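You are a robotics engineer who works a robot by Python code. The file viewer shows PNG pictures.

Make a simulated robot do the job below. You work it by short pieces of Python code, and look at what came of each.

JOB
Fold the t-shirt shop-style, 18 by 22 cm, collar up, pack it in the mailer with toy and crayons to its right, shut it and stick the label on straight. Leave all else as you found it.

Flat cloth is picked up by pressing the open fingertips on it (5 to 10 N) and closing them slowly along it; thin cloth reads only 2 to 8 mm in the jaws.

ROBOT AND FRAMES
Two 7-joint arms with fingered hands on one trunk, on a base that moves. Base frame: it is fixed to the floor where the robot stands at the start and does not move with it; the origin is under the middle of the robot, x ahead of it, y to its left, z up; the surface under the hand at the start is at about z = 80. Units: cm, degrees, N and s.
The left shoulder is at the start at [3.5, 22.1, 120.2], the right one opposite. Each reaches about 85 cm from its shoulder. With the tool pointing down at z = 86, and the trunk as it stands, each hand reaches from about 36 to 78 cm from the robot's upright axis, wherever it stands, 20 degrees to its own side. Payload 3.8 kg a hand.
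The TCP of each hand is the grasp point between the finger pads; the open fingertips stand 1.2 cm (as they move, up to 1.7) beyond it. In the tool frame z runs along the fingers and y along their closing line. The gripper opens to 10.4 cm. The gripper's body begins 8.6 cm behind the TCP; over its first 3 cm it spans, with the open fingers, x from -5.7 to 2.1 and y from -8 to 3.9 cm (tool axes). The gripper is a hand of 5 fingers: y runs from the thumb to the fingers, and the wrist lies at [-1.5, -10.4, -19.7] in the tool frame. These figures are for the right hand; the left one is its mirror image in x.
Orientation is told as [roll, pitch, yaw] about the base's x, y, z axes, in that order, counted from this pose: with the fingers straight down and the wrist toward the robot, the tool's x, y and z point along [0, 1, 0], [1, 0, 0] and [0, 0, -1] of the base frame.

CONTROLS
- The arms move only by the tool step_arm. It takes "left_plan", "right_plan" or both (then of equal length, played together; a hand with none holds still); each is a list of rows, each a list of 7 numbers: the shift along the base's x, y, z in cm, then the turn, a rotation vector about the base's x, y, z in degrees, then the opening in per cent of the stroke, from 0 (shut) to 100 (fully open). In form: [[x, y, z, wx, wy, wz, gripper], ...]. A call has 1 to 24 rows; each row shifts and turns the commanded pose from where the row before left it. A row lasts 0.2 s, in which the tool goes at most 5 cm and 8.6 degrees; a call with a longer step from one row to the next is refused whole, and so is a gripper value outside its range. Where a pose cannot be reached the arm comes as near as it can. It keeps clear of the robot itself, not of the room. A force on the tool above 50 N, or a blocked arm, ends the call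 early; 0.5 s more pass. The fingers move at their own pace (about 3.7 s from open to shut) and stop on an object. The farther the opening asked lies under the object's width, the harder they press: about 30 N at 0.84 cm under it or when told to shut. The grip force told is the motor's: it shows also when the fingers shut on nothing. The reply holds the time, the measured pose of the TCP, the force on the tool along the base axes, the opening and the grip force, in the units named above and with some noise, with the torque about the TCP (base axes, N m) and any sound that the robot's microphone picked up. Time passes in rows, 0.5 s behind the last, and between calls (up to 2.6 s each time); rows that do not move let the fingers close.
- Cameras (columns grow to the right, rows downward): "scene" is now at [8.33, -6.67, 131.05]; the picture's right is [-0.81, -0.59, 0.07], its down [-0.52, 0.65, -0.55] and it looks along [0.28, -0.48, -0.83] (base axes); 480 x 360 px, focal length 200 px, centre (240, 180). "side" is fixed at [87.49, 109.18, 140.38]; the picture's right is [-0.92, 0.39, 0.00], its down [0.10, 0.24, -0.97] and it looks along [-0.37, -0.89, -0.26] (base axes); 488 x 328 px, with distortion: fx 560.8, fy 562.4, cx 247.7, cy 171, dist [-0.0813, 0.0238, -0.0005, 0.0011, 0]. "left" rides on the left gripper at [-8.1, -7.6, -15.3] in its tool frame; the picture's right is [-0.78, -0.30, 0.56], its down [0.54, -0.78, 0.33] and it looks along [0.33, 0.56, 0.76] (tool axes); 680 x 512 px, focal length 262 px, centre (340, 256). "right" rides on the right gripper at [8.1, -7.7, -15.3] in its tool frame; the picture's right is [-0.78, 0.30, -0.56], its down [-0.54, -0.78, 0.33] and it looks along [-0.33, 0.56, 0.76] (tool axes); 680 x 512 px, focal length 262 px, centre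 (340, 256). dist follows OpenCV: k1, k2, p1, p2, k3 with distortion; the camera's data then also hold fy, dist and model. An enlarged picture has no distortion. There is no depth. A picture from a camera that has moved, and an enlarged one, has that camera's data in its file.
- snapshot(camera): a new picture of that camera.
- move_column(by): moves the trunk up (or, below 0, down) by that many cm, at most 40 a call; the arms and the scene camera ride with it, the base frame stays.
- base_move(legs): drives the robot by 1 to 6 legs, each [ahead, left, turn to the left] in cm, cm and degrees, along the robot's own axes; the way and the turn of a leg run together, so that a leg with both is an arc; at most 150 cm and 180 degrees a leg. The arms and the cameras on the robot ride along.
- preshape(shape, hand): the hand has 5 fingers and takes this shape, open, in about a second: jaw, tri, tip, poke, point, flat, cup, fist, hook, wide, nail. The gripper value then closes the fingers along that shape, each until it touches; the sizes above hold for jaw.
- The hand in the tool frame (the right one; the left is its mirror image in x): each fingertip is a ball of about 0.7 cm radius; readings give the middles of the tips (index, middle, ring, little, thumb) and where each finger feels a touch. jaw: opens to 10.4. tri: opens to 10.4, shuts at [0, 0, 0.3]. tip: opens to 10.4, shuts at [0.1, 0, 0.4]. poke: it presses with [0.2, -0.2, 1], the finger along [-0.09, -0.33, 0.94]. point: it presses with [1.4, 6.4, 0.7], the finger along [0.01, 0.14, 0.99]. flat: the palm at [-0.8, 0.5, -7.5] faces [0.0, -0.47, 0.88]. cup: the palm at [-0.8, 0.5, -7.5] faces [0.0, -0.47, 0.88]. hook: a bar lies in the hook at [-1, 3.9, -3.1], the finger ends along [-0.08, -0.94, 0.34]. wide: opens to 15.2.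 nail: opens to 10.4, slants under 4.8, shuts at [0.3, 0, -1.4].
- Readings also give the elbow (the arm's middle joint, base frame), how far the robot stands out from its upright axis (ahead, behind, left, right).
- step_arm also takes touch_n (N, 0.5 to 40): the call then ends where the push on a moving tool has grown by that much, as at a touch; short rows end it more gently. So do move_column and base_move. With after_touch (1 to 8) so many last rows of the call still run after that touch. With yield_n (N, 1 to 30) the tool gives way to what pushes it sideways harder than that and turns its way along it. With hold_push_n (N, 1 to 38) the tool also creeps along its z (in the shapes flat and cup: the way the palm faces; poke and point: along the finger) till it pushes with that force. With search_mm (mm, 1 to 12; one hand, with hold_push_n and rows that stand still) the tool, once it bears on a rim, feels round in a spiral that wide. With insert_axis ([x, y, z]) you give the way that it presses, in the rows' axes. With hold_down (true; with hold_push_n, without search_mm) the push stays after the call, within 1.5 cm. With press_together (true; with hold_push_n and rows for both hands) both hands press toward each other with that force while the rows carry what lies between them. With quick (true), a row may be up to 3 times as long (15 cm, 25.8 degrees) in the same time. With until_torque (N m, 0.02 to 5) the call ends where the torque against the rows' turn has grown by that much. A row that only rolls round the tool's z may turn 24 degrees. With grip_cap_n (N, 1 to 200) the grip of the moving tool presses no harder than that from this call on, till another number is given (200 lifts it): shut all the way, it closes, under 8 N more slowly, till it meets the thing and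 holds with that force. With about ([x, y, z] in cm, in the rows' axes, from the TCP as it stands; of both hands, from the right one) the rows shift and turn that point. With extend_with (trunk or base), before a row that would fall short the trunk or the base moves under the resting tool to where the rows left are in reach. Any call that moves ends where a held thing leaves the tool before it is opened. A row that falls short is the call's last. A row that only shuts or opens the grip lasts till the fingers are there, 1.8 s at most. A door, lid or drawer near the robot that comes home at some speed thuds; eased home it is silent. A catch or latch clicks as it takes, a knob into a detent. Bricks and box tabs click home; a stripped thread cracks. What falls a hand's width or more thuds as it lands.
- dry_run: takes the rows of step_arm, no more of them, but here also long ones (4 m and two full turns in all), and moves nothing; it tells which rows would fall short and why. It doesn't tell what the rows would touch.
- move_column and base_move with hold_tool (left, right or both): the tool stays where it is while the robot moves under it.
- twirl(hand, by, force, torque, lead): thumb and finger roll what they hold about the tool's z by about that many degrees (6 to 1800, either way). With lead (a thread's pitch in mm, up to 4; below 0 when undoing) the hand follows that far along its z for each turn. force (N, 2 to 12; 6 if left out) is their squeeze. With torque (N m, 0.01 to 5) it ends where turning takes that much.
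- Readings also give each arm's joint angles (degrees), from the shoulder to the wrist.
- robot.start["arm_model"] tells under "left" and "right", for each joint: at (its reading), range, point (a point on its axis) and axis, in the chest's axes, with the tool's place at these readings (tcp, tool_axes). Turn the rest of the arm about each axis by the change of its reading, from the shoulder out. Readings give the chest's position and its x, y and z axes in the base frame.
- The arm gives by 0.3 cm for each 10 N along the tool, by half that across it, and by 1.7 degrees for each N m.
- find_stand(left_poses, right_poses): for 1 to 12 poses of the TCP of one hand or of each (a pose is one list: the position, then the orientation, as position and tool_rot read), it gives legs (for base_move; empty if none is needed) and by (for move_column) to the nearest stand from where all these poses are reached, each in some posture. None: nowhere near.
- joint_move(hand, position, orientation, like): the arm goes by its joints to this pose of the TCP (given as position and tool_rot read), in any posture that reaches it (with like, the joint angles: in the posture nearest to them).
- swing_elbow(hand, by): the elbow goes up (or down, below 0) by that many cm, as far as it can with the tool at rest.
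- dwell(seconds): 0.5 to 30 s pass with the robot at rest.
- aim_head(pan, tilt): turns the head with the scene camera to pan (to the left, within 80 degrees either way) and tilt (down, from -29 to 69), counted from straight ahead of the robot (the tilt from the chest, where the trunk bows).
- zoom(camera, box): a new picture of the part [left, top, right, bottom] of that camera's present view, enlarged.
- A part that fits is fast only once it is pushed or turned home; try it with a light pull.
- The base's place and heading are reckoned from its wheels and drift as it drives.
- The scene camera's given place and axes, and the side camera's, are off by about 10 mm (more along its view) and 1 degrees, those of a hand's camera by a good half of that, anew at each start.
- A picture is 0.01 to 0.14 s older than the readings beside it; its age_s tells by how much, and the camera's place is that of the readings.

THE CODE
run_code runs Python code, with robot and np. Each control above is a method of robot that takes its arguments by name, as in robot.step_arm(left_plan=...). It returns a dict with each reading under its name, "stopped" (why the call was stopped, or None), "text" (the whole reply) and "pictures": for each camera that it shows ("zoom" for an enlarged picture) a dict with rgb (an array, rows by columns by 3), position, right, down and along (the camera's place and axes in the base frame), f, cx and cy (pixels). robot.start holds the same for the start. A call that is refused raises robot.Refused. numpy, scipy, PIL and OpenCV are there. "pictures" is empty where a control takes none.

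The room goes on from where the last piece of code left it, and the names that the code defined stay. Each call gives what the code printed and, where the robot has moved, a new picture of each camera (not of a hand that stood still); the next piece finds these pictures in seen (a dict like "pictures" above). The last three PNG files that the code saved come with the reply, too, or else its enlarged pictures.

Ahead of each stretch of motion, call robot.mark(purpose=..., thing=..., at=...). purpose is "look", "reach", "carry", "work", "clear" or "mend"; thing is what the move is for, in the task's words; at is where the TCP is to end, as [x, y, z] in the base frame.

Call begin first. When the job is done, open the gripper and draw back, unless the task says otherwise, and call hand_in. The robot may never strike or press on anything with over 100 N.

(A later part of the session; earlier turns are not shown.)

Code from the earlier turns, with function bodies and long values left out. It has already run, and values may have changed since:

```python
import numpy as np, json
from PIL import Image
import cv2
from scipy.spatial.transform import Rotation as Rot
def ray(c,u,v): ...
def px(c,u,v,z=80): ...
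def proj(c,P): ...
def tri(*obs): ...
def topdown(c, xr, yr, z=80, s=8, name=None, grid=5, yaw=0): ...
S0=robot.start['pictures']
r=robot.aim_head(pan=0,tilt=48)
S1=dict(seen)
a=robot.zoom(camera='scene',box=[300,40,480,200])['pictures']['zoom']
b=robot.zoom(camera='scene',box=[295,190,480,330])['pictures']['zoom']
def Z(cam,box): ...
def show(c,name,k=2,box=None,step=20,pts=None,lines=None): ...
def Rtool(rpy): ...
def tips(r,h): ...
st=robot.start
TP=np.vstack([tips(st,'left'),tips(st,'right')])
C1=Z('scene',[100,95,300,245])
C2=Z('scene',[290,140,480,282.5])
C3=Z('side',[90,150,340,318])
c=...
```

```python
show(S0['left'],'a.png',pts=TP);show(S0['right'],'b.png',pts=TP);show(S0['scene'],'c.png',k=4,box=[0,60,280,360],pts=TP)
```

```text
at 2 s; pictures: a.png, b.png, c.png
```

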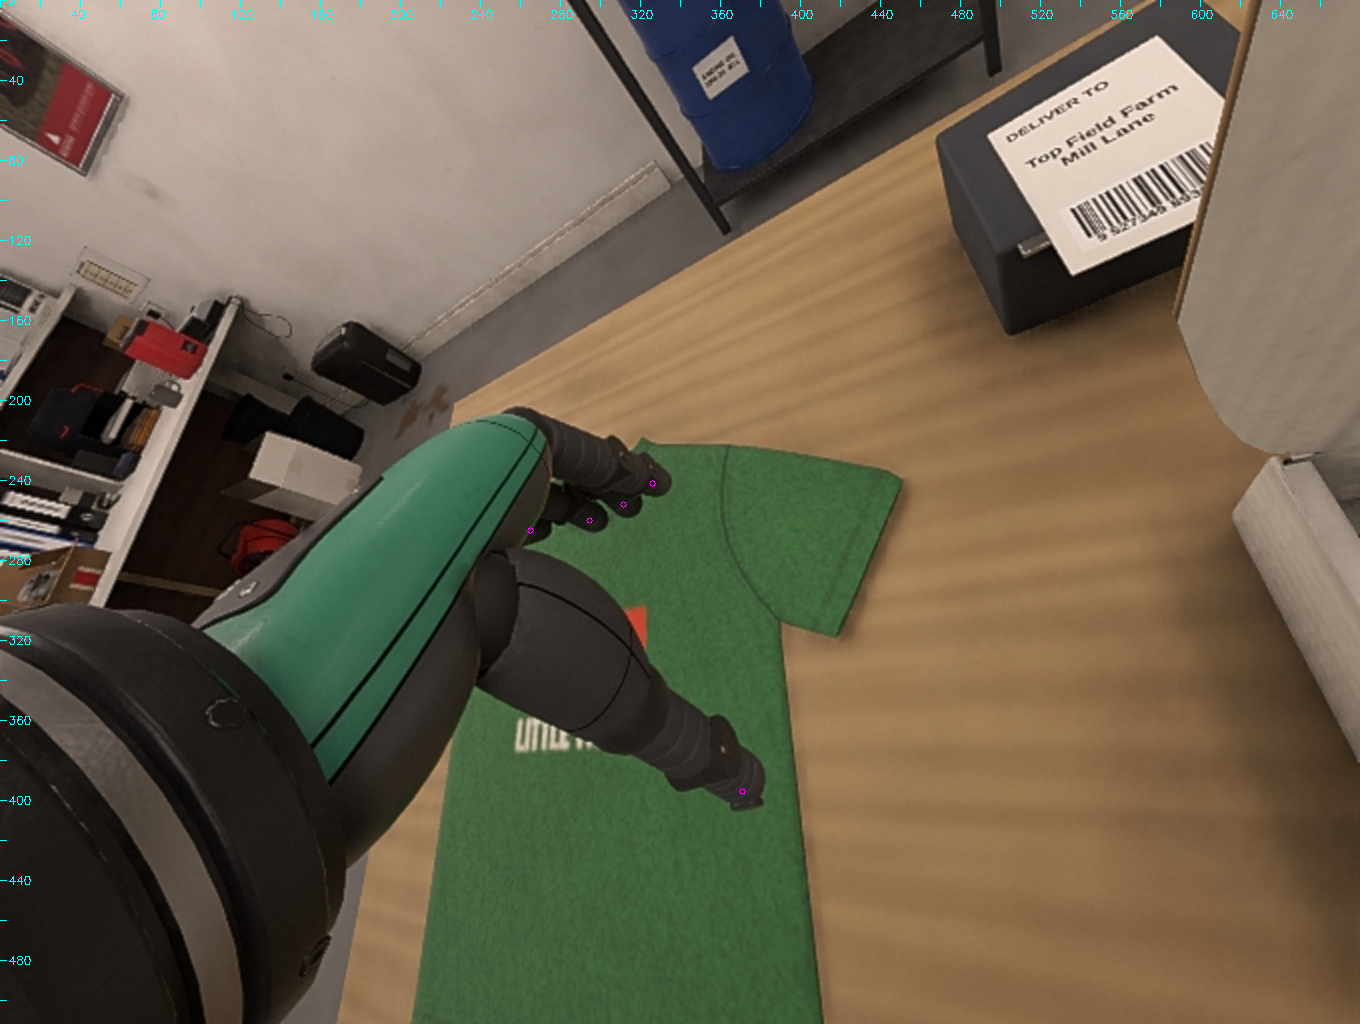

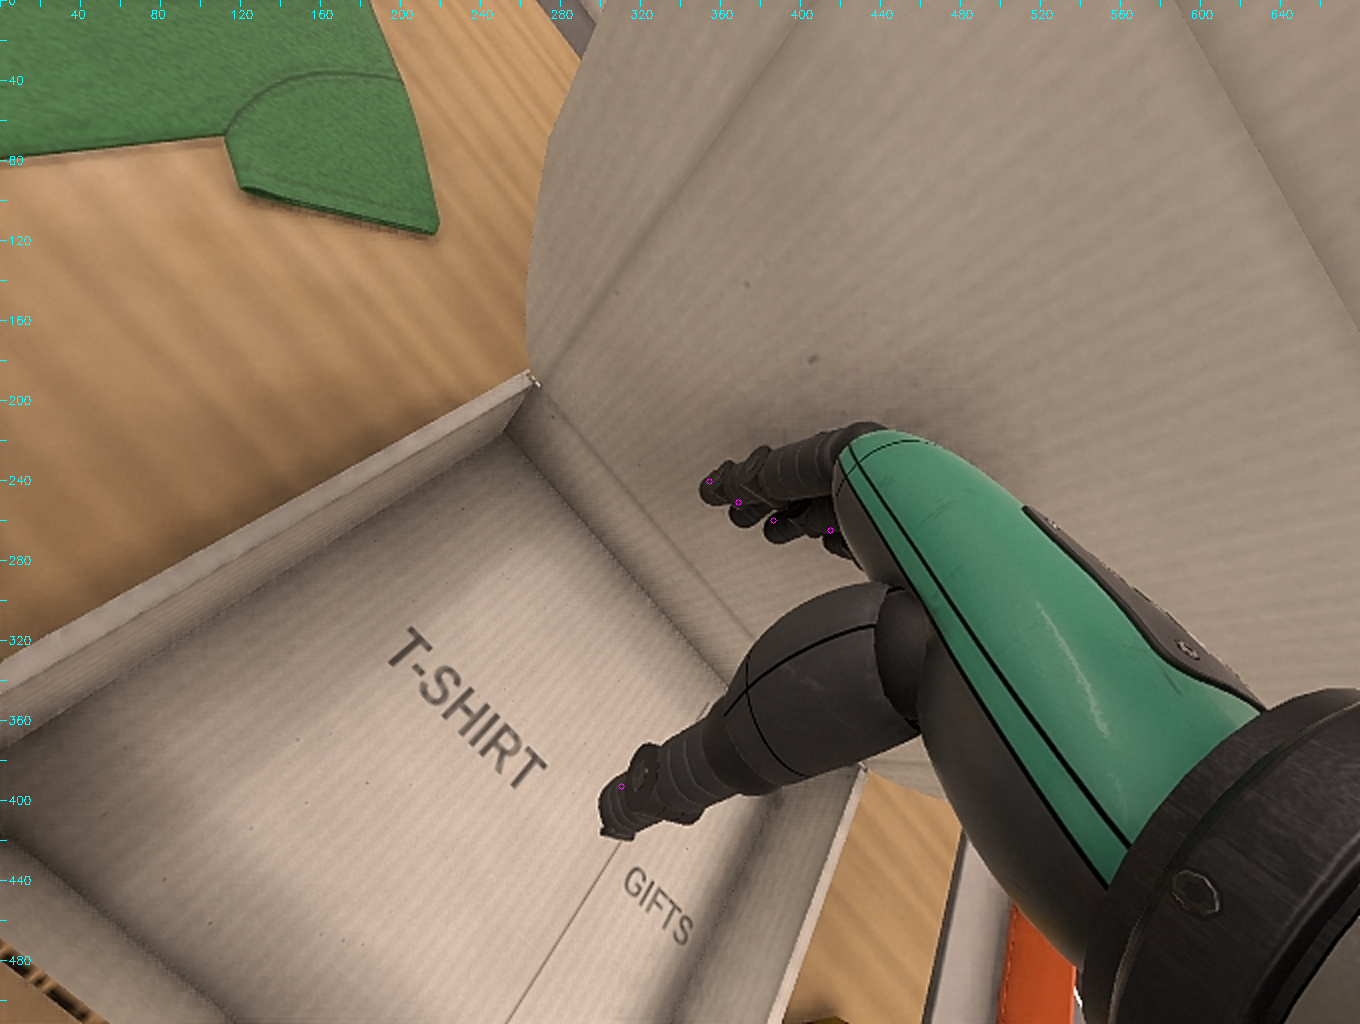

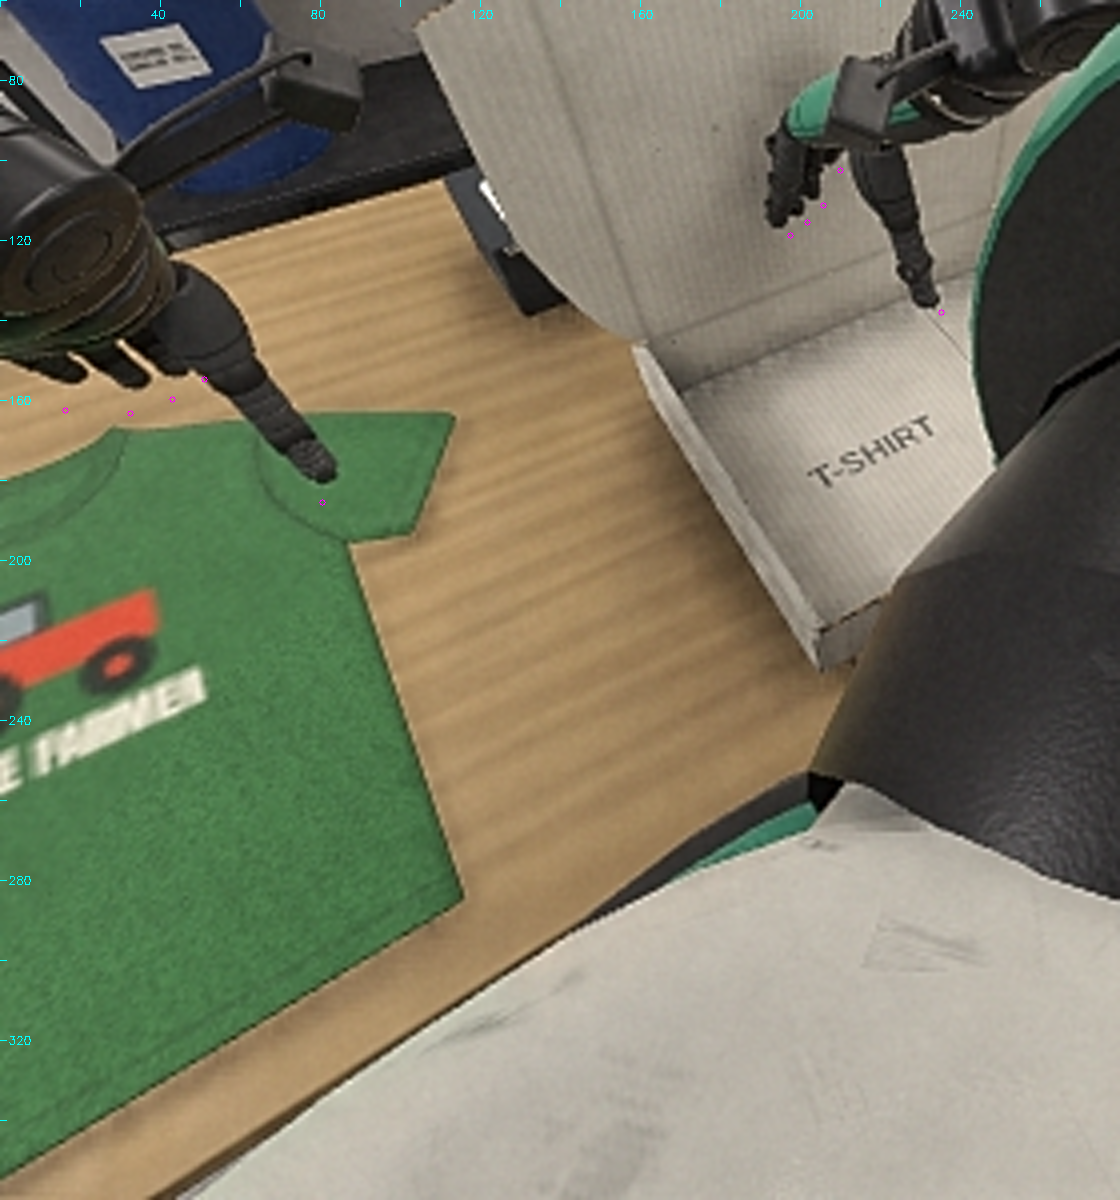

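```python
from scipy.optimize import least_squares
OBS=[]
def add(c,cam,d,k=2,off=(0,0),w=1.0):
    for n,(u,v) in d.items(): OBS.append((c,cam,n,u/k+off[0],v/k+off[1],w))
add(C1,'scene',dict(s_tip=(870,335),s_low=(764,405),s_pit=(718,376),s_colR=(655,177),s_colL=(535,150),s_seam=(737,231),s_hemL=(62,552),s_wheel=(533,347),s_hood=(587,307),s_L=(358,358),L4=(778,324),L1=(745,174),L2=(716,167),L3=(690,141)))
add(C2,'scene',dict(f_T1=(252,460),f_T2=(471,522),f_line=(576,392),bBLt=(177,185),bBRt=(853,355),f_BR=(742,408),bFLt=(135,650),t_bFL=(90,687),t_disp=(86,77),lNL=(145,40),R4=(648,415),R0=(490,174)))
add(C3,'side',dict(s_tip=(328,473),s_low=(462,503),s_pit=(440,538),s_hemR=(873,523),s_colR=(90,649),s_seam=(185,568),s_wheel=(469,647),s_hood=(381,630),bFLt=(806,293),t_bFL=(805,378),t_bBL=(421,390),bBLt=(418,303),bFRt=(766,156),lNL=(260,313),lNR=(263,274),lFL=(87,321),lFR=(99,280),t_disp=(214,430),L4=(573,251),R4=(622,97)))
add(S0['left'],'left',dict(s_tip=(902,481),s_low=(838,637),s_pit=(781,622),s_colR=(641,438),s_seam=(727,446),s_hood=(646,607),s_L=(516,752),lFL=(988,136),lFR=(1157,36),lNL=(1073,275),t_disp=(1010,335),bBLt=(1276,457),t_bBL=(1233,515),L0=(656,482),L1=(626,503),L2=(592,518),L4=(742,785)))
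add(S0['right'],'right',dict(s_tip=(438,232),s_low=(242,189),s_pit=(225,134),s_seam=(402,79),f_T1=(410,627),f_T2=(547,767),bBLt=(528,370),bBRt=(866,768),f_BL=(506,432),R0=(714,490),R1=(744,513),R2=(779,529),R4=(621,810)))
add(S0['scene'],'scene',dict(s_tip=(456,415),s_low=(412,534),s_pit=(349,543),s_colR=(115,426),s_hemR=(464,898),s_wheel=(118,664),s_hood=(154,589),f_T1=(807,472),f_T2=(931,415),bBLt=(633,347),bFLt=(817,630),t_bFL=(820,670),t_disp=(525,317),L4=(319,465),R4=(927,296),R0=(779,217)),k=4,off=(0,60),w=1.5)
KN={'L%d'%i:TP[i] for i in range(5)};KN.update({'R%d'%i:TP[5+i] for i in range(5)})
CAMS=['scene','side','left','right']
def corr(c,e):
    M=np.array([c['right'],c['down'],c['along']]).T
    d=dict(c);d['position']=np.array(c['position'])+M@e[:3]
    M2=M@Rot.from_rotvec(np.radians(e[3:6])).as_matrix()
    d['right'],d['down'],d['along']=M2.T
    return d
names=sorted({o[2] for o in OBS if o[2] not in KN})
X0=[]
for n in names:
    o=[o for o in OBS if o[2]==n][0]
    X0.append(px(o[0],o[3],o[4],80 if n[1]=='_' else 87))
def res(p):
    E={c:p[6*i:6*i+6] for i,c in enumerate(CAMS)};zt=p[24];dl={'L':p[25:28],'R':p[28:31]};X=dict(zip(names,p[31:].reshape(-1,3)))
    r=[]
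    for c,cam,n,u,v,w in OBS:
        if n in KN: P=KN[n]+(dl[n[0]] if cam in('scene','side') else 0)
        else: P=X[n]
        cc=corr(c,E[cam])
        if cam in('left','right') and n not in KN: cc['position']=cc['position']+dl[cam[0].upper()]
        r+=list((proj(cc,P)-[u,v])*w/(1.5 if n in KN else 1.0))
    for c in CAMS:
        s=1 if c in('scene','side') else .55
        r+=list(E[c]/(s*np.array([.7,.7,1.2,.8,.8,.8])))
    r+=list(p[25:31]/.2)
    for n in names:
        if n[:2]=='s_': r.append((X[n][2]-zt-.4)/.15)
        if n[:2]=='t_': r.append((X[n][2]-zt-.1)/.15)
        if n[:2]=='f_': r.append((X[n][2]-zt-.3)/.1)
    r+=[(X[n][2]-X['bBLt'][2])/.15 for n in('bBRt','bFLt','bFRt')]+[(X[n][2]-X['lNL'][2])/.15 for n in('lNR','lFL','lFR')]
    r.append((zt-80)/1.)
    return np.array(r)
p0=np.r_[np.zeros(24),80,np.zeros(6),np.ravel(X0)]
sol=least_squares(res,p0,loss='soft_l1')
p=sol.x;np.set_printoptions(precision=2,suppress=True,linewidth=160)
ERR={c:p[6*i:6*i+6] for i,c in enumerate(CAMS)};print(ERR,p[24:31],sol.cost)
PX=dict(zip(names,p[31:].reshape(-1,3)))
for n in names: print(n,PX[n])
rr=sol.fun[:2*len(OBS)].reshape(-1,2)
print([(o[1],o[2],np.round(x,1)) for o,x in zip(OBS,rr) if np.hypot(*x)>2], np.sqrt((rr**2).mean()))
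```

```text
{'scene': array([ 1.14,  1.28, -0.94,  0.16,  0.06, -1.  ]), 'side': array([ 0.01, -0.04,  1.53, -0.15, -0.47,  0.03]), 'left': array([-0.04,  0.22, -0.42,  0.5 , -0.11, -0.3 ]), 'right': array([-0.15, -0.45,  0.41, -0.18,  0.06, -0.66])} [79.68 -0.18 -0.14 -0.03  0.09  0.04  0.05] 25.76398936432
bBLt [ 47.08 -26.08  86.13]
bBRt [ 36.55 -58.21  86.11]
bFLt [ 21.69 -18.02  86.14]
bFRt [ 10.11 -47.77  86.13]
f_BL [ 46.57 -27.    79.98]
f_BR [ 36.49 -57.44  79.98]
f_T1 [ 32.95 -28.79  79.98]
f_T2 [ 29.58 -39.24  79.98]
f_line [ 37.33 -48.49  79.98]
lFL [ 68.87 -29.31  87.06]
lFR [ 66.92 -36.57  87.1 ]
lNL [ 57.96 -26.41  87.06]
lNR [ 56.08 -33.66  87.06]
s_L [53.79 20.64 80.07]
s_colL [76.97 10.54 80.08]
s_colR [73.89  0.42 79.95]
s_hemL [38.28 35.16 80.08]
s_hemR [28.03  3.84 80.04]
s_hood [58.91  4.9  80.07]
s_low [50.14 -7.53 80.19]
s_pit [52.72 -4.52 79.99]
s_seam [67.38 -6.32 80.04]
s_tip [ 56.79 -15.47  80.09]
s_wheel [55.12  8.55 80.14]
t_bBL [ 47.09 -26.09  79.8 ]
t_bFL [ 21.58 -17.86  79.8 ]
t_disp [ 61.72 -25.34  79.78]
[('side', 's_tip', array([-2.1, -0.4])), ('right', 'bBRt', array([1.1, 2. ]))] 0.4865763005148384
at 2 s; pictures: none, as the robot has not moved
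```

```python
YAW=-18.1
RT=Rot.from_euler('z',YAW,degrees=True).as_matrix()   # table -> base
def B(p): return np.asarray(p,float)@RT.T
def T(p): return np.asarray(p,float)@RT
for n in names: print(n,T(PX[n]))
def cc(c,cam): return corr(c,ERR[cam])
AM=st['arm_model']
def fk(h,q,full=False):
    m=AM[h];R=np.eye(3);t=np.zeros(3);P=[]
    for i in range(7):
        a=np.array(m['axis'][i]);a=a/np.linalg.norm(a);p=np.array(m['point'][i])
        P.append(R@p+t)
        Ri=Rot.from_rotvec(a*np.radians(q[i]-m['at'][i])).as_matrix()
        t=t+R@(p-Ri@p);R=R@Ri
    out=(R@np.array(m['tcp'])+t,R@np.array(m['tool_axes']).T)
    return out+(np.array(P),) if full else out
CH_R=np.array(st['chest axes']).T;CH_P=np.array(st['chest position'])
def ik(h,p,R,q0=None,dz=0,n=6,chR=None,chP=None):
    # p,R in robot frame
    chR=CH_R if chR is None else chR; chP=(CH_P if chP is None else chP)+[0,0,dz]
    pc=chR.T@(np.array(p)-chP);Rc=chR.T@R
    rg=np.array(AM[h]['range']);mid=rg.mean(1);half=(rg[:,1]-rg[:,0])/2
    def f(q):
        a,b=fk(h,q);return np.r_[a-pc,Rot.from_matrix(b@Rc.T).as_rotvec()*30,.15*((q-mid)/half)**3]
    best=None;rs=np.random.RandomState(0)
    starts=[q0] if q0 is not None else [np.array([30,30,-30,90,30,-50,30.])]+[mid+half*rs.uniform(-.7,.7,7) for _ in range(n-1)]
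    for s in starts:
        r=least_squares(f,np.clip(s,rg[:,0]+2.1,rg[:,1]-2.1),bounds=(rg[:,0]+2,rg[:,1]-2),max_nfev=40,x_scale=30)
        if best is None or r.cost<best.cost: best=r
        if q0 is None and r.cost<0.004: break
    q=best.x;e=best.fun
    el=chR@fk(h,q,True)[2][3]+chP
    return q,np.linalg.norm(e[:3]),np.degrees(np.linalg.norm(e[3:6])/30),el
import time;t0=time.time()
for p_,rpy in [([33,-14.5,80.7],[0,0,0]),([36,-14.5,80.7],[0,0,0]),([33,-14.5,126],[0,0,0]),([36,-14.5,126],[0,-45,0]),([45,-14.5,126],[0,-45,0]),([74,-14.5,81],[0,0,0]),([78,-14.5,81],[0,0,0]),([74,-14.5,82],[0,30,0]),([30,-8,81],[0,0,45])]:
    for dz in (0,12):
        q,e,ea,el=ik('right',p_,Rtool(rpy),dz=dz,n=3);print(p_,rpy,dz,np.round(q),round(e,2),round(ea,1),el)
print(time.time()-t0)
```

```text
bBLt [ 52.86 -10.16  86.13]
bBRt [ 52.83 -43.97  86.11]
bFLt [ 26.21 -10.39  86.14]
bFRt [ 24.45 -42.27  86.13]
f_BL [ 52.65 -11.2   79.98]
f_BR [ 52.53 -43.26  79.98]
f_T1 [ 40.26 -17.13  79.98]
f_T2 [ 40.31 -28.11  79.98]
f_line [ 50.54 -34.49  79.98]
lFL [74.57 -6.46 87.06]
lFR [ 74.97 -13.97  87.1 ]
lNL [63.3  -7.09 87.06]
lNR [ 63.76 -14.57  87.06]
s_L [44.71 36.33 80.07]
s_colL [69.88 33.93 80.08]
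s_colR [70.1  23.35 79.95]
s_hemL [25.46 45.31 80.08]
s_hemR [25.45 12.36 80.04]
s_hood [54.47 22.96 80.07]
s_low [49.99  8.42 80.19]
s_pit [51.52 12.08 79.99]
s_seam [66.01 14.92 80.04]
s_tip [58.79  2.94 80.09]
s_wheel [49.73 25.25 80.14]
t_bBL [ 52.87 -10.17  79.8 ]
t_bFL [ 26.07 -10.27  79.8 ]
t_disp [66.54 -4.91 79.78]
[33, -14.5, 80.7] [0, 0, 0] 0 [ 10.  56. -51. 138.   2. -76.  69.] 0.0 0.0 [  7.03 -44.99 102.1 ]
[33, -14.5, 80.7] [0, 0, 0] 12 [  2.  46. -52. 117. -11. -60.  70.] 0.0 0.0 [  4.09 -41.49 110.12]
[36, -14.5, 80.7] [0, 0, 0] 0 [ 19.  56. -55. 133.   7. -75.  69.] 0.0 0.0 [  9.76 -44.81 102.63]
[36, -14.5, 80.7] [0, 0, 0] 12 [  3.  42. -48. 113.  -7. -59.  64.] 0.0 0.0 [  4.85 -40.13 109.02]
[33, -14.5, 126] [0, 0, 0] 0 [ 137.   58.  -78.  128.  102. -101.   71.] 0.0 0.0 [ 16.24 -45.49 132.51]
[33, -14.5, 126] [0, 0, 0] 12 [120.  63. -80. 142.  88. -95.  78.] 1.18 1.7 [ 17.48 -46.93 139.24]
[36, -14.5, 126] [0, -45, 0] 0 [137.  58. -81. 142.  64. -94.  82.] 5.46 7.5 [ 16.69 -45.25 132.48]
[36, -14.5, 126] [0, -45, 0] 12 [ 108.   40.  -90.  142.   29. -110.   95.] 10.06 11.9 [ 27.16 -38.56 137.75]
[45, -14.5, 126] [0, -45, 0] 0 [ 97.  60. -60. 142.  36. -90.  71.] 1.17 1.3 [ 20.3  -46.1  122.14]
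[45, -14.5, 126] [0, -45, 0] 12 [ 49.  46. -42. 142.   1. -88.  58.] 4.45 3.0 [ 20.16 -41.67 117.95]
[74, -14.5, 81] [0, 0, 0] 0 [ 72.  -2. -37.  11.  25. -39.  14.] 0.88 0.9 [ 31.27 -19.3  111.02]
[74, -14.5, 81] [0, 0, 0] 12 [ 62.  -1. -41.  11.  23. -26.  20.] 5.01 3.6 [ 29.17 -19.48 118.14]
[78, -14.5, 81] [0, 0, 0] 0 [ 73.  -1. -45.  11.  32. -36.  15.] 3.94 3.7 [ 31.35 -19.45 111.22]
[78, -14.5, 81] [0, 0, 0] 12 [ 63.  -1. -39.  11.  21. -25.  19.] 8.14 5.6 [ 29.42 -19.61 118.58]
[74, -14.5, 82] [0, 30, 0] 0 [ 77.  -1. -45.  11.  41. -64.  10.] 7.35 9.8 [ 31.97 -19.64 113.38]
[74, -14.5, 82] [0, 30, 0] 12 [ 67.  -2. -24.  11.  19. -53.   9.] 10.24 12.2 [ 30.45 -19.74 120.74]
[30, -8, 81] [0, 0, 45] 0 [ 18.  59. -57. 137.  25. -55.  27.] 0.0 0.0 [  9.08 -45.81 103.76]
[30, -8, 81] [0, 0, 45] 12 [  5.  47. -54. 117.  16. -41.  18.] 0.0 0.0 [  5.42 -42.   110.65]
2.3359012603759766
at 2 s; pictures: none, as the robot has not moved
```

```python
cs=cc(S1['scene'],'scene')
print('leg foot',T(px(cs,132,260,0)),'table corner',T(px(cs,22,194,79.7)),'far left',T(px(cs,148,62,79.7)),'edge',T(px(cs,300,304,79.7)))
print('right legs',T(px(cs,343,337,0)),T(px(cs,343,350,0)))
LAST=robot.dwell(seconds=0.5) if False else r
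def pose(h,rd=None):
    rd=rd or LAST
    return np.array(rd[h+'_position']),Rtool(rd[h+'_tool_rot'])
def longrows(h,poses,g=50,rd=None):
    p,R=pose(h,rd);rows=[]
    for q,Q in poses:
        rows.append(list(np.array(q)-p)+list(np.degrees(Rot.from_matrix(Q@R.T).as_rotvec()))+[g]);p,R=np.array(q),Q
    return [[float(x) for x in r_] for r_ in rows]
for yaw in (45,25):
  for xh in (36,):
    L={}
    for h,s in(('left',1),('right',-1)):
        R=Rtool([0,0,-s*yaw])
        L[h+'_plan']=longrows(h,[([36,s*14.5,90],R),([35.5,s*14.5,80.8],R),([xh,s*14.5,100],R),([xh,s*14.5,115],R),([xh,s*14.5,126],R),([48,s*14.5,115],R),([60,s*14.5,100],R),([72,s*14.5,81],R)])
    d=robot.dry_run(**L);print(yaw,xh,d['text'])
```

```text
leg foot [23.17 76.85  0.  ] table corner [21.09 75.39 79.7 ] far left [112.26  92.81  79.7 ] edge [19.7  -9.39 79.7 ]
right legs [ 26.09 -50.73   0.  ] [ 20.68 -50.86   0.  ]
45 36 left hand would fall short: row 8 (row 8: the arm is stretched; short by 3.8 cm and 0.0 degrees; the last pose is in reach with the trunk moved by -15.0 cm; with extend_with the robot looks for a place from which the rows are in reach)
right hand would fall short: row 1, 8 (row 1: joint 4 at its end (1 is at the shoulder); short by 19.8 cm and 39.0 degrees; the last pose is in reach with the trunk moved by -15.0 cm; with extend_with the robot looks for a place from which the rows are in reach)
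left fingertips at the last pose, as now bent (base frame): [[75.7, 10.0, 80.7], [76.9, 11.1, 80.6], [78.2, 12.3, 81.0], [79.0, 13.5, 82.9], [67.8, 18.7, 80.8]]
right fingertips at the last pose, as now bent (base frame): [[75.7, -10.0, 80.7], [76.9, -11.1, 80.6], [78.1, -12.3, 81.0], [79.1, -13.5, 82.9], [67.8, -18.7, 80.8]]
25 36 left hand would fall short: row 3, 4, 5, 8 (row 3: joint 4 at its end (1 is at the shoulder); short by 8.0 cm and 0.0 degrees; the last pose is in reach with the trunk moved by -10.0 cm; with extend_with the robot looks for a place from which the rows are in reach)
right hand would fall short: row 1, 3, 4, 5, 8 (row 1: joint 4 at its end (1 is at the shoulder); short by 21.1 cm and 24.0 degrees; the last pose is in reach with the trunk moved by -10.0 cm; with extend_with the robot looks for a place from which the rows are in reach)
left fingertips at the last pose, as now bent (base frame): [[77.0, 11.5, 80.7], [77.8, 13.0, 80.6], [78.6, 14.5, 81.0], [79.0, 16.0, 82.9], [66.6, 17.0, 80.8]]
right fingertips at the last pose, as now bent (base frame): [[77.0, -11.5, 80.7], [77.8, -13.0, 80.6], [78.5, -14.5, 81.0], [79.0, -16.0, 82.9], [66.6, -17.0, 80.8]]
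at 2 s; pictures: scene, side
```

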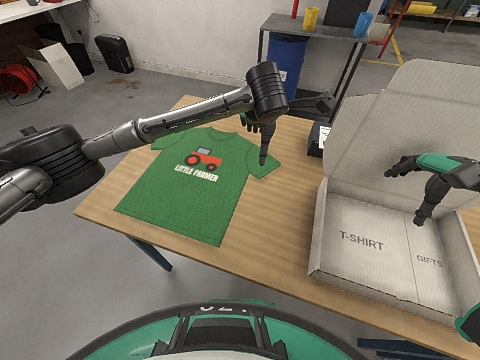

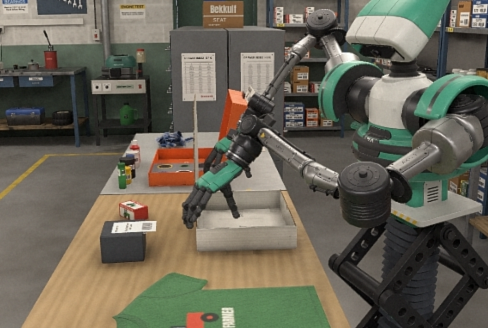

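```python
from scipy.interpolate import CubicSpline, PchipInterpolator
from scipy.spatial.transform import RotationSpline, Slerp
print('leg foot',T(px(cs,170,270,0)),'table corner',T(px(cs,73,211,79.7)),'far left',T(px(cs,185,96,79.7)),'edge',T(px(cs,300,298,79.7)))
print('right legs',T(px(cs,357,342,0)),T(px(cs,377,355,0)))
def RTt(yaw=0,pitch=0,roll=0):
    # tool orientation in table axes: first roll (about u), pitch (about v) at yaw 0, then yaw
    return Rtool([roll,pitch,yaw])
def tpose(h,rd=None):
    p,R=pose(h,rd);return T(p),RT.T@R
def dense(p0,R0,g0,wps,M=400):
    P=np.array([p0]+[np.array(w[0],float) for w in wps]);Rs=[R0];G=[g0]
    for w in wps:
        Rs.append(w[1] if len(w)>1 and w[1] is not None else Rs[-1]);G.append(w[2] if len(w)>2 and w[2] is not None else G[-1])
    return P,Rot.from_matrix(np.array(Rs)),np.array(G,float)
GRIP={'left':100.,'right':100.}
def plan(step=3.5,deg=7,ease=True,frame='T',linear=False,start=None,**hw):
    # hw: hand -> list of (pos,R,grip); all hands same number of waypoints
    D={}
    for h,w in hw.items():
        p0,R0=(start[h] if start else (tpose(h) if frame=='T' else pose(h)))
        D[h]=dense(p0,R0,GRIP[h],w)
    seg=np.max([np.maximum(np.linalg.norm(np.diff(P,axis=0),axis=1)/step,np.degrees((R[1:]*R[:-1].inv()).magnitude())/deg) for P,R,G in D.values()],axis=0)
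    seg=np.maximum(seg,1e-2);s=np.r_[0,np.cumsum(seg)]
    n=max(1,int(np.ceil(s[-1]+(1 if ease else 0))))
    while True:
        w=np.ones(n)
        if ease and n>=4: w[0]=w[-1]=.5
        t=np.r_[0,np.cumsum(w)]/w.sum()*s[-1];t[-1]=s[-1];out={};ok=True
        for h,(P,R,G) in D.items():
            Pt=np.array([np.interp(t,s,P[:,i]) for i in range(3)]).T if linear or len(s)<3 else PchipInterpolator(s,P)(t)
            Rt=Slerp(s,R)(t);Gt=np.interp(t,s,G)
            dp=np.diff(Pt,axis=0);dr=np.degrees((Rt[1:]*Rt[:-1].inv()).as_rotvec())
            if np.linalg.norm(dp,axis=1).max()>4.9 or np.linalg.norm(dr,axis=1).max()>8.5: ok=False
            if frame=='T': dp=B(dp);dr=B(dr)
            out[h+'_plan']=np.c_[dp,dr,np.clip(Gt[1:],0,100)].round(3).tolist()
        if ok: return out
        n+=1
def rpyT(R): return Rot.from_matrix(R@Rtool([0,0,0]).T).as_euler('xyz',degrees=True)
def rep(rd):
    for h in('left','right'):
        if h+'_position' in rd:
            p,R=tpose(h,rd);print(' ',h,'T',p,'rpy',np.round(rpyT(R),1),'F',T(rd[h+'_ft_force']),'w',rd[h+'_grip_width'],'gf',rd[h+'_grip_force'])
    known=('left_','right_','t:','trunk','robot x','stands','chest','head pan')
    ex=[l for l in rd['text'].split('\n') if not l.startswith(known) or 'touch' in l]
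    print('  t',rd.get('t'),'stopped',rd['stopped'],ex)
PICS=[]
def run(pl,quiet=False,**kw):
    global LAST
    n=len(next(iter(pl.values())));k=int(np.ceil(n/24));m=int(np.ceil(n/k))
    for i in range(0,n,m):
        part={a:b[i:i+m] for a,b in pl.items()}
        LAST=robot.step_arm(**part,**kw)
        for a,b in part.items(): GRIP[a[:-5]]=b[-1][6]
        if LAST['stopped']: break
    if not quiet: rep(LAST)
    return LAST
def dry(pl):
    n=len(next(iter(pl.values())))
    if n>24:
        k=int(np.ceil(n/24));q={}
        for a,b in pl.items():
            q[a]=[]
            for i in range(0,n,k):
                rr=np.array(b[i:i+k]);R=Rot.identity()
                for x in rr: R=Rot.from_rotvec(np.radians(x[3:6]))*R
                q[a].append(list(map(float,np.r_[rr[:,:3].sum(0),np.degrees(R.as_rotvec()),rr[-1,6]])))
        pl=q
    t=robot.dry_run(**pl)['text'];print(n,'rows:','\n'.join(l for l in t.split('\n') if 'fingertips at' not in l))
for via in ([42,-28,95],[44,-24,92],[40,-26,90]):
    pl=plan(frame='B',right=[(via,RTt(25)),([41,-14.5,86],RTt(45)),([41,-14.5,81],RTt(45)),([38,-14.5,100],None),([37,-14.5,125],None),([55,-14.5,106],None),([68,-14.5,81],None)],step=4.8,deg=8.4);dry(pl)
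```

```text
leg foot [25.72 51.18  0.  ] table corner [21.56 56.22 79.7 ] far left [86.96 55.15 79.7 ] edge [20.86 -9.22 79.7 ]
right legs [ 26.29 -57.64   0.  ] [ 24.16 -67.08   0.  ]
38 rows: every row is in reach
37 rows: every row is in reach
37 rows: every row is in reach
at 2 s; pictures: scene, side
```

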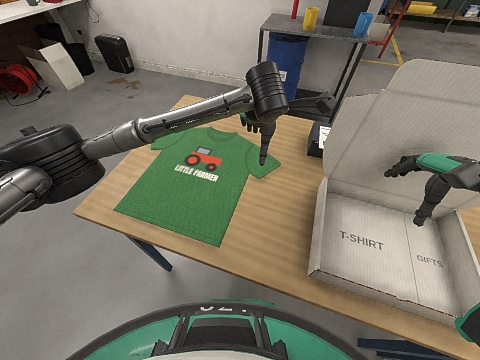

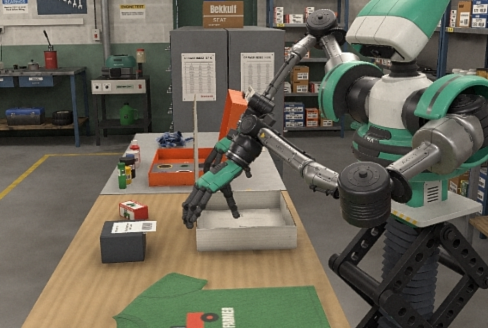

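```python
def base_T(rd=None):
    x,y,hd=(rd or LAST)['robot x, y, heading'];p=T([x,y,0]);return np.array([p[0],p[1],hd-YAW])
def leg_to(u,v,hd=0,arc=True):
    x,y,h0=LAST['robot x, y, heading'];g=B([u,v,0])[:2]-[x,y];a=np.radians(h0)
    d=np.array([g[0]*np.cos(a)+g[1]*np.sin(a),-g[0]*np.sin(a)+g[1]*np.cos(a)]);th=np.radians(hd+YAW-h0)
    if arc and abs(th)>1e-3:
        V=np.array([[np.sin(th),-(1-np.cos(th))],[1-np.cos(th),np.sin(th)]])/th;d=np.linalg.solve(V,d)
    return [round(float(d[0]),2),round(float(d[1]),2),round(float(np.degrees(th)),2)]
robot.mark(purpose='reach',thing='t-shirt',at=B([27.5,43.3,81]).tolist())
lg=leg_to(-14,28.8);print(lg)
LAST=robot.base_move(legs=[lg]);rep(LAST);print(base_T(),LAST['stands out'])
```

```text
[-9.26, 30.72, -18.2]
  left T [35.63 21.88 96.29] rpy [ 0.2  0.5 -0.2] F [-0.13  0.06  0.  ] w 10.36 gf 0.2
  right T [19.77 -7.32 96.67] rpy [ 0.3  0.4 -0.1] F [-0.09  0.29  0.1 ] w 10.37 gf 0.1
  t 4.5 stopped None []
[-13.51  28.5   -0.3 ] [57.0, 36.0, 36.0, 53.0]
at 4 s; pictures: scene, right, left, side
```

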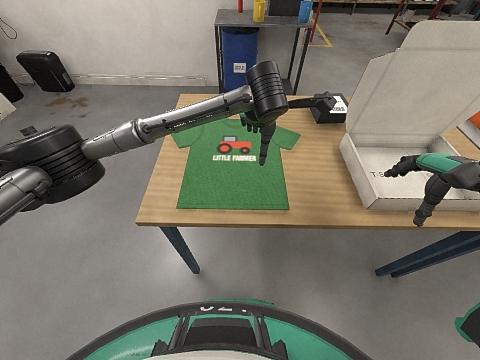

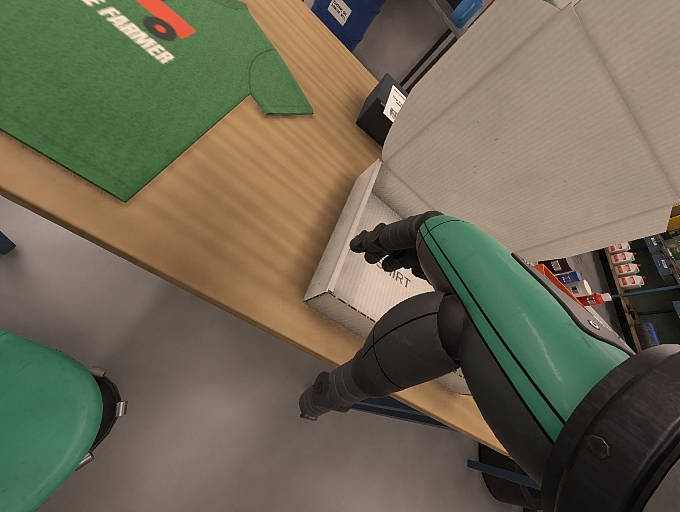

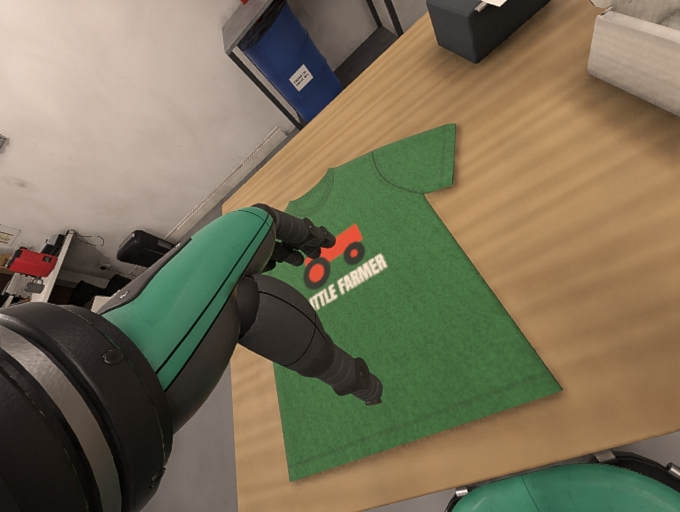

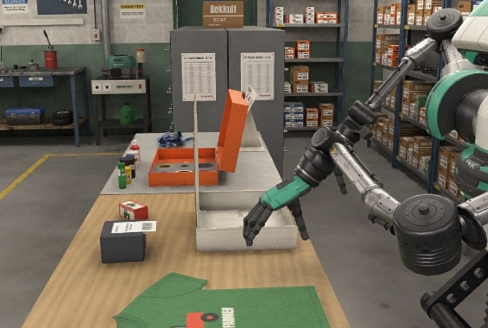

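```python
S2={k:cc(v,k) for k,v in seen.items()}
for n,(u,v) in dict(hemR=(563,390),hemL=(290,481),tip=(456,124),low=(452,187),colR=(333,168)).items(): print('left',n,T(px(S2['left'],u,v,80.05)))
for n,(u,v) in dict(hemR=(126,201),tip=(313,113),low=(265,114)).items(): print('right',n,T(px(S2['right'],u,v,80.05)))
for n,(u,v) in dict(hemR=(289,209),hemL=(176,208),tip=(301,135)).items(): print('scene',n,T(px(S2['scene'],u,v,80.05)))
for z in (8,15,25):
    print(z,'wheelR',T(px(S2['right'],126,408,z))[:2]-base_T()[:2],T(px(S2['left'],603,452,z))[:2]-base_T()[:2],'wheel',T(px(S2['left'],460,488,z))[:2]-base_T()[:2],'cover',T(px(S2['left'],550,464,z))[:2]-base_T()[:2],T(px(S2['right'],0,331,z))[:2]-base_T()[:2])
print('leg',T(px(S2['scene'],197,274,0)))
a=topdown(S2['left'],(15,80),(-5,60),z=80.05,yaw=YAW);b=topdown(S2['scene'],(15,80),(-5,60),z=80.05,yaw=YAW)
Image.fromarray(np.hstack([a,b])).save('a.png')
a=topdown(S2['left'],(-30,40),(-10,65),z=12,yaw=YAW,s=6);b=topdown(S2['right'],(-30,40),(-10,65),z=12,yaw=YAW,s=6)
Image.fromarray(np.hstack([a,b])).save('b.png')
```

```text
left hemR [25.7  12.48 80.05]
left hemL [26.08 45.5  80.05]
left tip [58.75  3.01 80.05]
left low [49.97  8.77 80.05]
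left colR [69.2  22.35 80.05]
right hemR [25.45 12.2  80.05]
right tip [58.59  2.9  80.05]
right low [49.85  8.49 80.05]
scene hemR [25.79 12.41 80.05]
scene hemL [25.79 45.41 80.05]
scene tip [58.76  2.88 80.05]
8 wheelR [ 15.03 -28.83] [ 20.03 -17.86] wheel [20.33 20.92] cover [20.39 -5.25] [21.6   6.06]
15 wheelR [ 15.8  -28.73] [ 21.47 -17.65] wheel [21.74 18.51] cover [21.79 -5.89] [21.92  3.79]
25 wheelR [ 16.89 -28.6 ] [ 23.51 -17.35] wheel [23.76 15.08] cover [23.81 -6.81] [22.38  0.56]
leg [24.91 51.93  0.  ]
at 4 s; pictures: a.png, b.png
```

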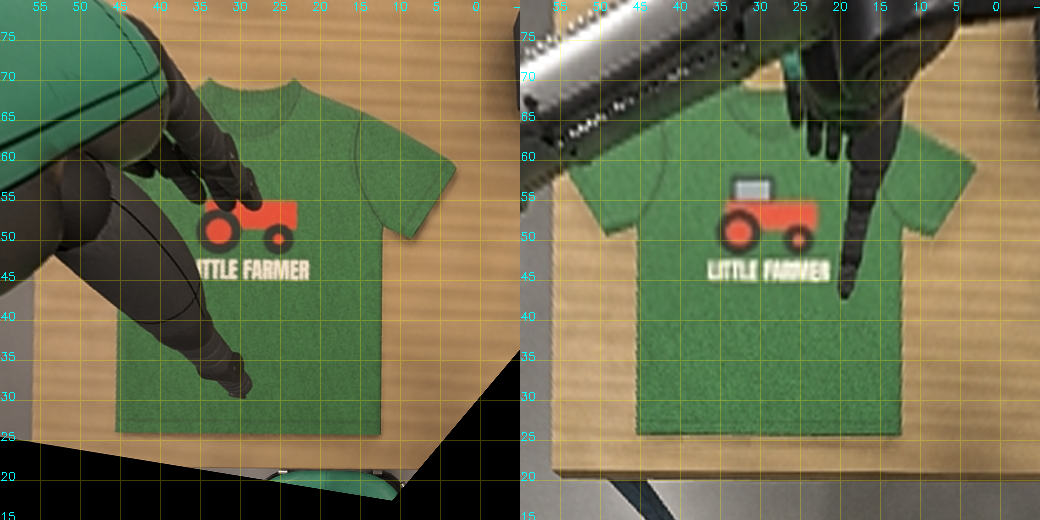

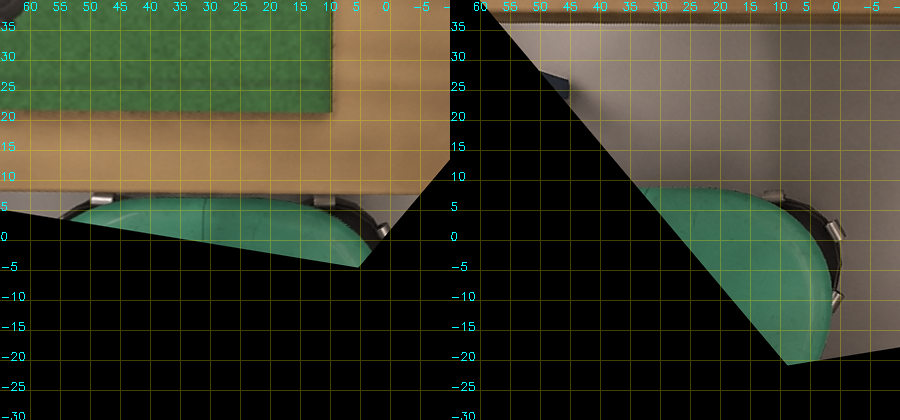

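```python
for yaw in (0,15):
  for xm,xh in ((29,24.5),(27,24.5)):
    W={}
    for h,s in(('left',1),('right',-1)):
        v=28.9+s*14.5
        via=([33,36,91],RTt(0),70) if s>0 else ([28,3,93],RTt(5),70)
        W[h]=[via,([29.5,v,83.5],RTt(0),40),([29.5,v,81.5],None),([xm,v,100],RTt(-s*yaw)),([xh,v,123],None),([xh+18,v,105],None),([58,v,81],RTt(0))]
    dry(plan(**W,step=4.8))
```

```text
36 rows: every row is in reach
36 rows: every row is in reach
36 rows: every row is in reach
36 rows: every row is in reach
at 4 s; pictures: scene, side
```

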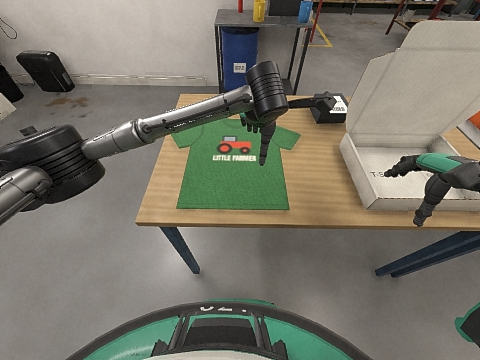

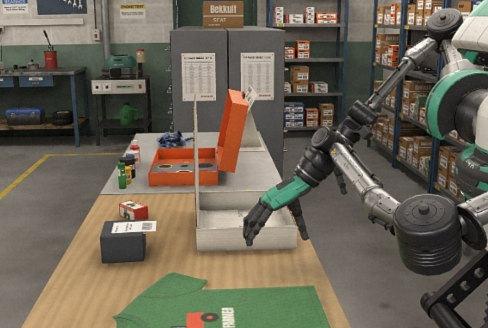

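```python
robot.mark(purpose='reach',thing='t-shirt hem corners',at=B([29.5,14.4,83]).tolist())
W={}
for h,s in(('left',1),('right',-1)):
    v=28.9+s*14.5
    via=([32.5,36,91],RTt(0),50) if s>0 else ([27,5,92.5],RTt(0),50)
    W[h]=[via,([29.5,v,83],RTt(0),42)]
run(plan(**W,step=3))
for h in('left','right'): print(LAST[h+'_fingertips'],LAST[h+'_joint angles'],LAST[h+'_elbow'])
```

```text
left T [29.51 43.35 82.92] rpy [ 0.2  0.1 -0.2] F [0.1  0.03 0.2 ] w 4.46 gf 0.0
  right T [29.52 14.38 82.95] rpy [ 0.3  0.  -0.2] F [0.19 0.38 0.2 ] w 4.33 gf 0.0
  t 7.3 stopped None ["left joints allow a turn about the tool's z of: [230.0, -100.0]", "right joints allow a turn about the tool's z of: [80.0, -230.0]"]
[[-0.66, 2.99, 0.41], [1.13, 2.89, 0.42], [2.68, 2.93, 0.05], [4.27, 3.19, -1.23], [-0.04, -2.95, 0.37]] [51.3, 57.6, -76.4, 124.4, 22.0, -70.6, 74.6] [26.51, 68.7, 108.1]
[[0.55, 2.94, 0.36], [-1.16, 2.86, 0.45], [-2.64, 2.88, -0.03], [-4.24, 3.16, -1.2], [-0.03, -2.92, 0.23]] [22.1, 43.7, -44.3, 123.4, 13.6, -77.8, 55.0] [-5.49, -11.28, 99.21]
at 7 s; pictures: scene, right, left, side
```

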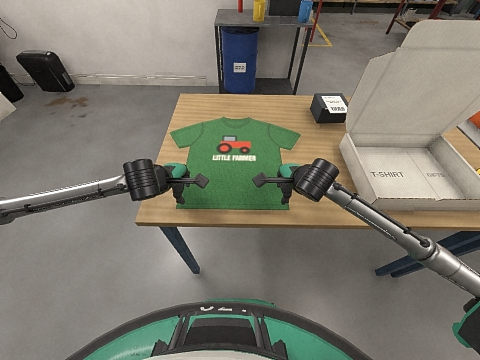

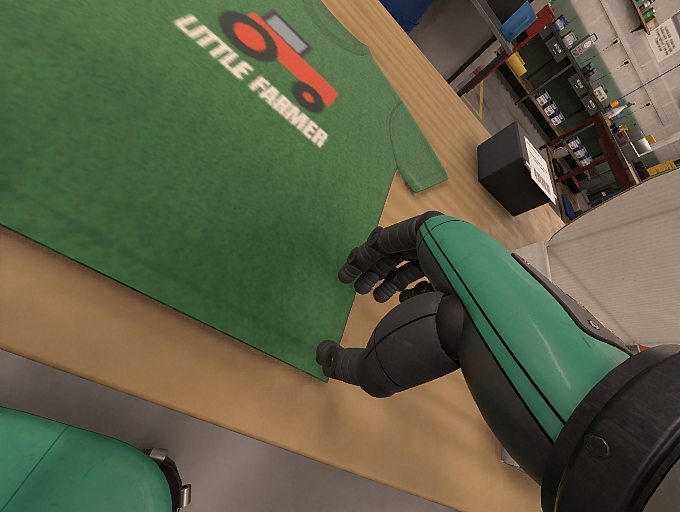

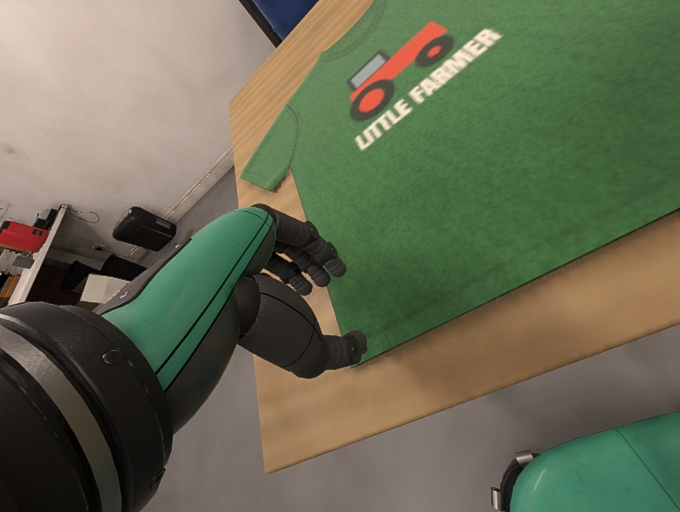

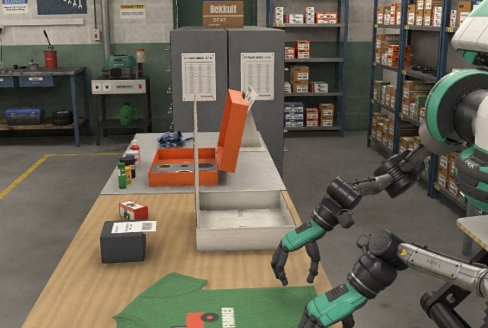

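```python
def S(): return {k:cc(v,k) for k,v in seen.items() if k in ERR}
s_=S()
print(T(px(s_['right'],327,381,80.05)),T(px(s_['right'],352,300,80.05)),T(px(s_['left'],352,367,80.05)),T(px(s_['left'],332,300,80.05)))
print(T(tips(LAST,'right')),T(tips(LAST,'left')))
a=Z('right',[260,280,420,400]);b=Z('left',[270,270,430,390])
Image.fromarray(np.hstack([b['rgb'],a['rgb']])).save('a.png')
```

```text
[25.69 12.28 80.05] [32.36 12.34 80.05] [25.99 45.61 80.05] [31.8  45.5  80.05]
[[32.46 14.93 82.59]
 [32.38 13.22 82.49]
 [32.39 11.73 82.97]
 [32.67 10.13 84.13]
 [26.6  14.37 82.72]] [[32.5  42.68 82.5 ]
 [32.4  44.48 82.5 ]
 [32.45 46.02 82.87]
 [32.72 47.61 84.16]
 [26.56 43.33 82.56]]
at 7 s; pictures: a.png
```

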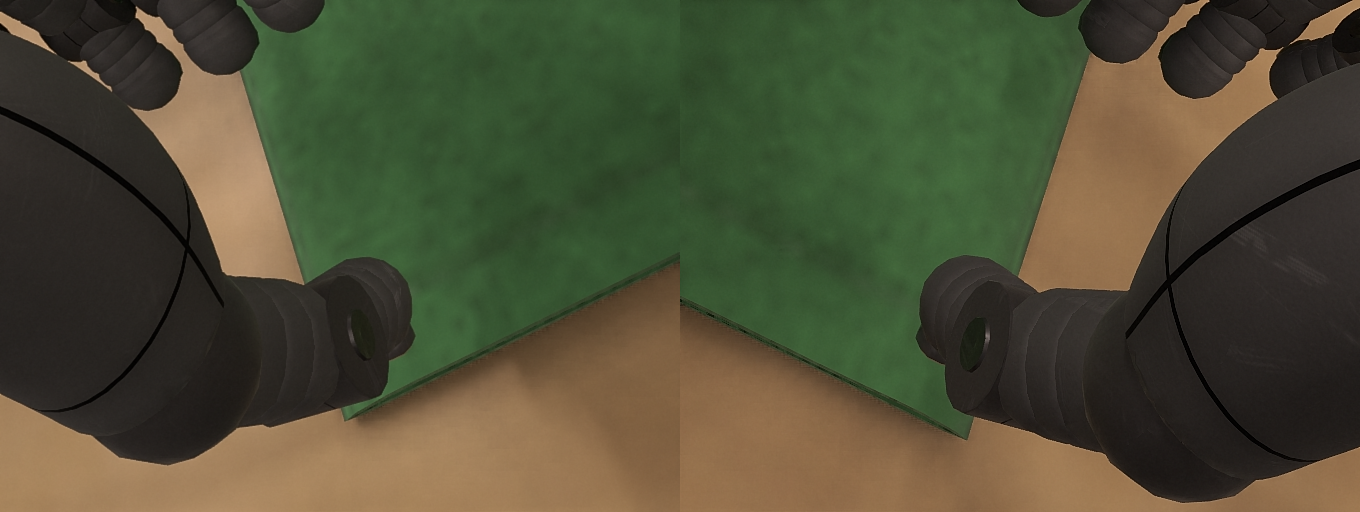

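```python
def rowsT(d,g,n=1): return [list(map(float,np.r_[B(np.array(d)/n),0,0,0,g]))]*n
robot.mark(purpose='reach',thing='t-shirt hem corners',at=B([29.6,14.4,81]).tolist())
run(dict(left_plan=rowsT([.35,0.1,-1.6],42,3),right_plan=rowsT([.1,0,-1.6],42,3)))
robot.mark(purpose='work',thing='t-shirt hem corners (pinch)',at=B([29.6,14.4,81]).tolist())
gs=[42]*4+list(np.linspace(42,0,13)[1:])+[0]*2
rw=[[0,0,0,0,0,0,float(g)] for g in gs]
run(dict(left_plan=rw,right_plan=rw),hold_push_n=7)
print(LAST['text'])
```

```text
left T [29.87 43.42 81.35] rpy [ 0.2  0.1 -0.2] F [-0.16  0.16 -0.1 ] w 4.46 gf 0.0
  right T [29.62 14.33 81.38] rpy [ 0.2  0.  -0.2] F [0.1  0.35 0.3 ] w 4.33 gf 0.1
  t 8.3 stopped None ["left joints allow a turn about the tool's z of: [230.0, -110.0]", "right joints allow a turn about the tool's z of: [60.0, -230.0]"]
  left T [29.92 43.31 80.98] rpy [ 0.  -0.3 -0.3] F [-0.2  -1.01  7.9 ] w 0.68 gf 29.8
  right T [29.66 14.48 81.05] rpy [ 0.2 -0.3  0. ] F [0.33 2.84 7.5 ] w 0.62 gf 29.4
  t 16.2 stopped None ["left joints allow a turn about the tool's z of: [230.0, -110.0]", "right joints allow a turn about the tool's z of: [80.0, -230.0]"]
t: 16.2
left_position: [41.89, 31.87, 80.98]
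left_tool_rot: [0.0, -0.3, -18.4]
left_ft_force: [-0.5, -0.9, 7.9]
left_mean force: [0.25, -0.11, 6.57]
left_torque: [-0.04, -0.06, -0.04]
left_grip_width: 0.68
left_grip_force: 29.8
left_shape: jaw
left_fingertips: [[-0.06, 1.19, 0.3], [1.14, 1.15, 0.31], [2.77, 0.55, 0.05], [4.28, 0.76, -1.25], [0.09, -0.27, -0.02]]
left_joint angles: [49.4, 56.2, -76.9, 121.2, 19.4, -68.0, 74.9]
left_elbow: [26.29, 68.3, 107.28]
right_position: [32.69, 4.55, 81.05]
right_tool_rot: [0.2, -0.3, -18.1]
right_ft_force: [1.2, 2.6, 7.5]
right_mean force: [0.91, 0.28, 6.55]
right_torque: [-0.09, -0.07, 0.0]
right_grip_width: 0.62
right_grip_force: 29.4
right_shape: jaw
right_fingertips: [[0.09, 1.13, 0.24], [-1.15, 1.06, 0.3], [-2.61, 0.75, 0.03], [-4.31, 0.93, -1.24], [-0.21, -0.33, 0.06]]
right_joint angles: [20.9, 42.8, -45.3, 120.8, 11.3, -74.8, 55.2]
right_elbow: [-5.8, -10.82, 98.69]
left joints allow a turn about the tool's z of: [230.0, -110.0]
right joints allow a turn about the tool's z of: [80.0, -230.0]
trunk travel left (down, up): [-27.6, 18.0]
robot x, y, heading: [-3.99, 31.27, -18.4]
stands out: [49.0, 36.0, 52.0, 48.0]
chest position: [-4.64, 31.44, 120.44]
chest axes: [[0.9446, -0.3167, -0.0856], [0.3179, 0.9481, -0.0001], [0.0812, -0.0271, 0.9963]]
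head pan, tilt: [-0.1, 48.0]
at 16 s; pictures: scene, right, left, side
```

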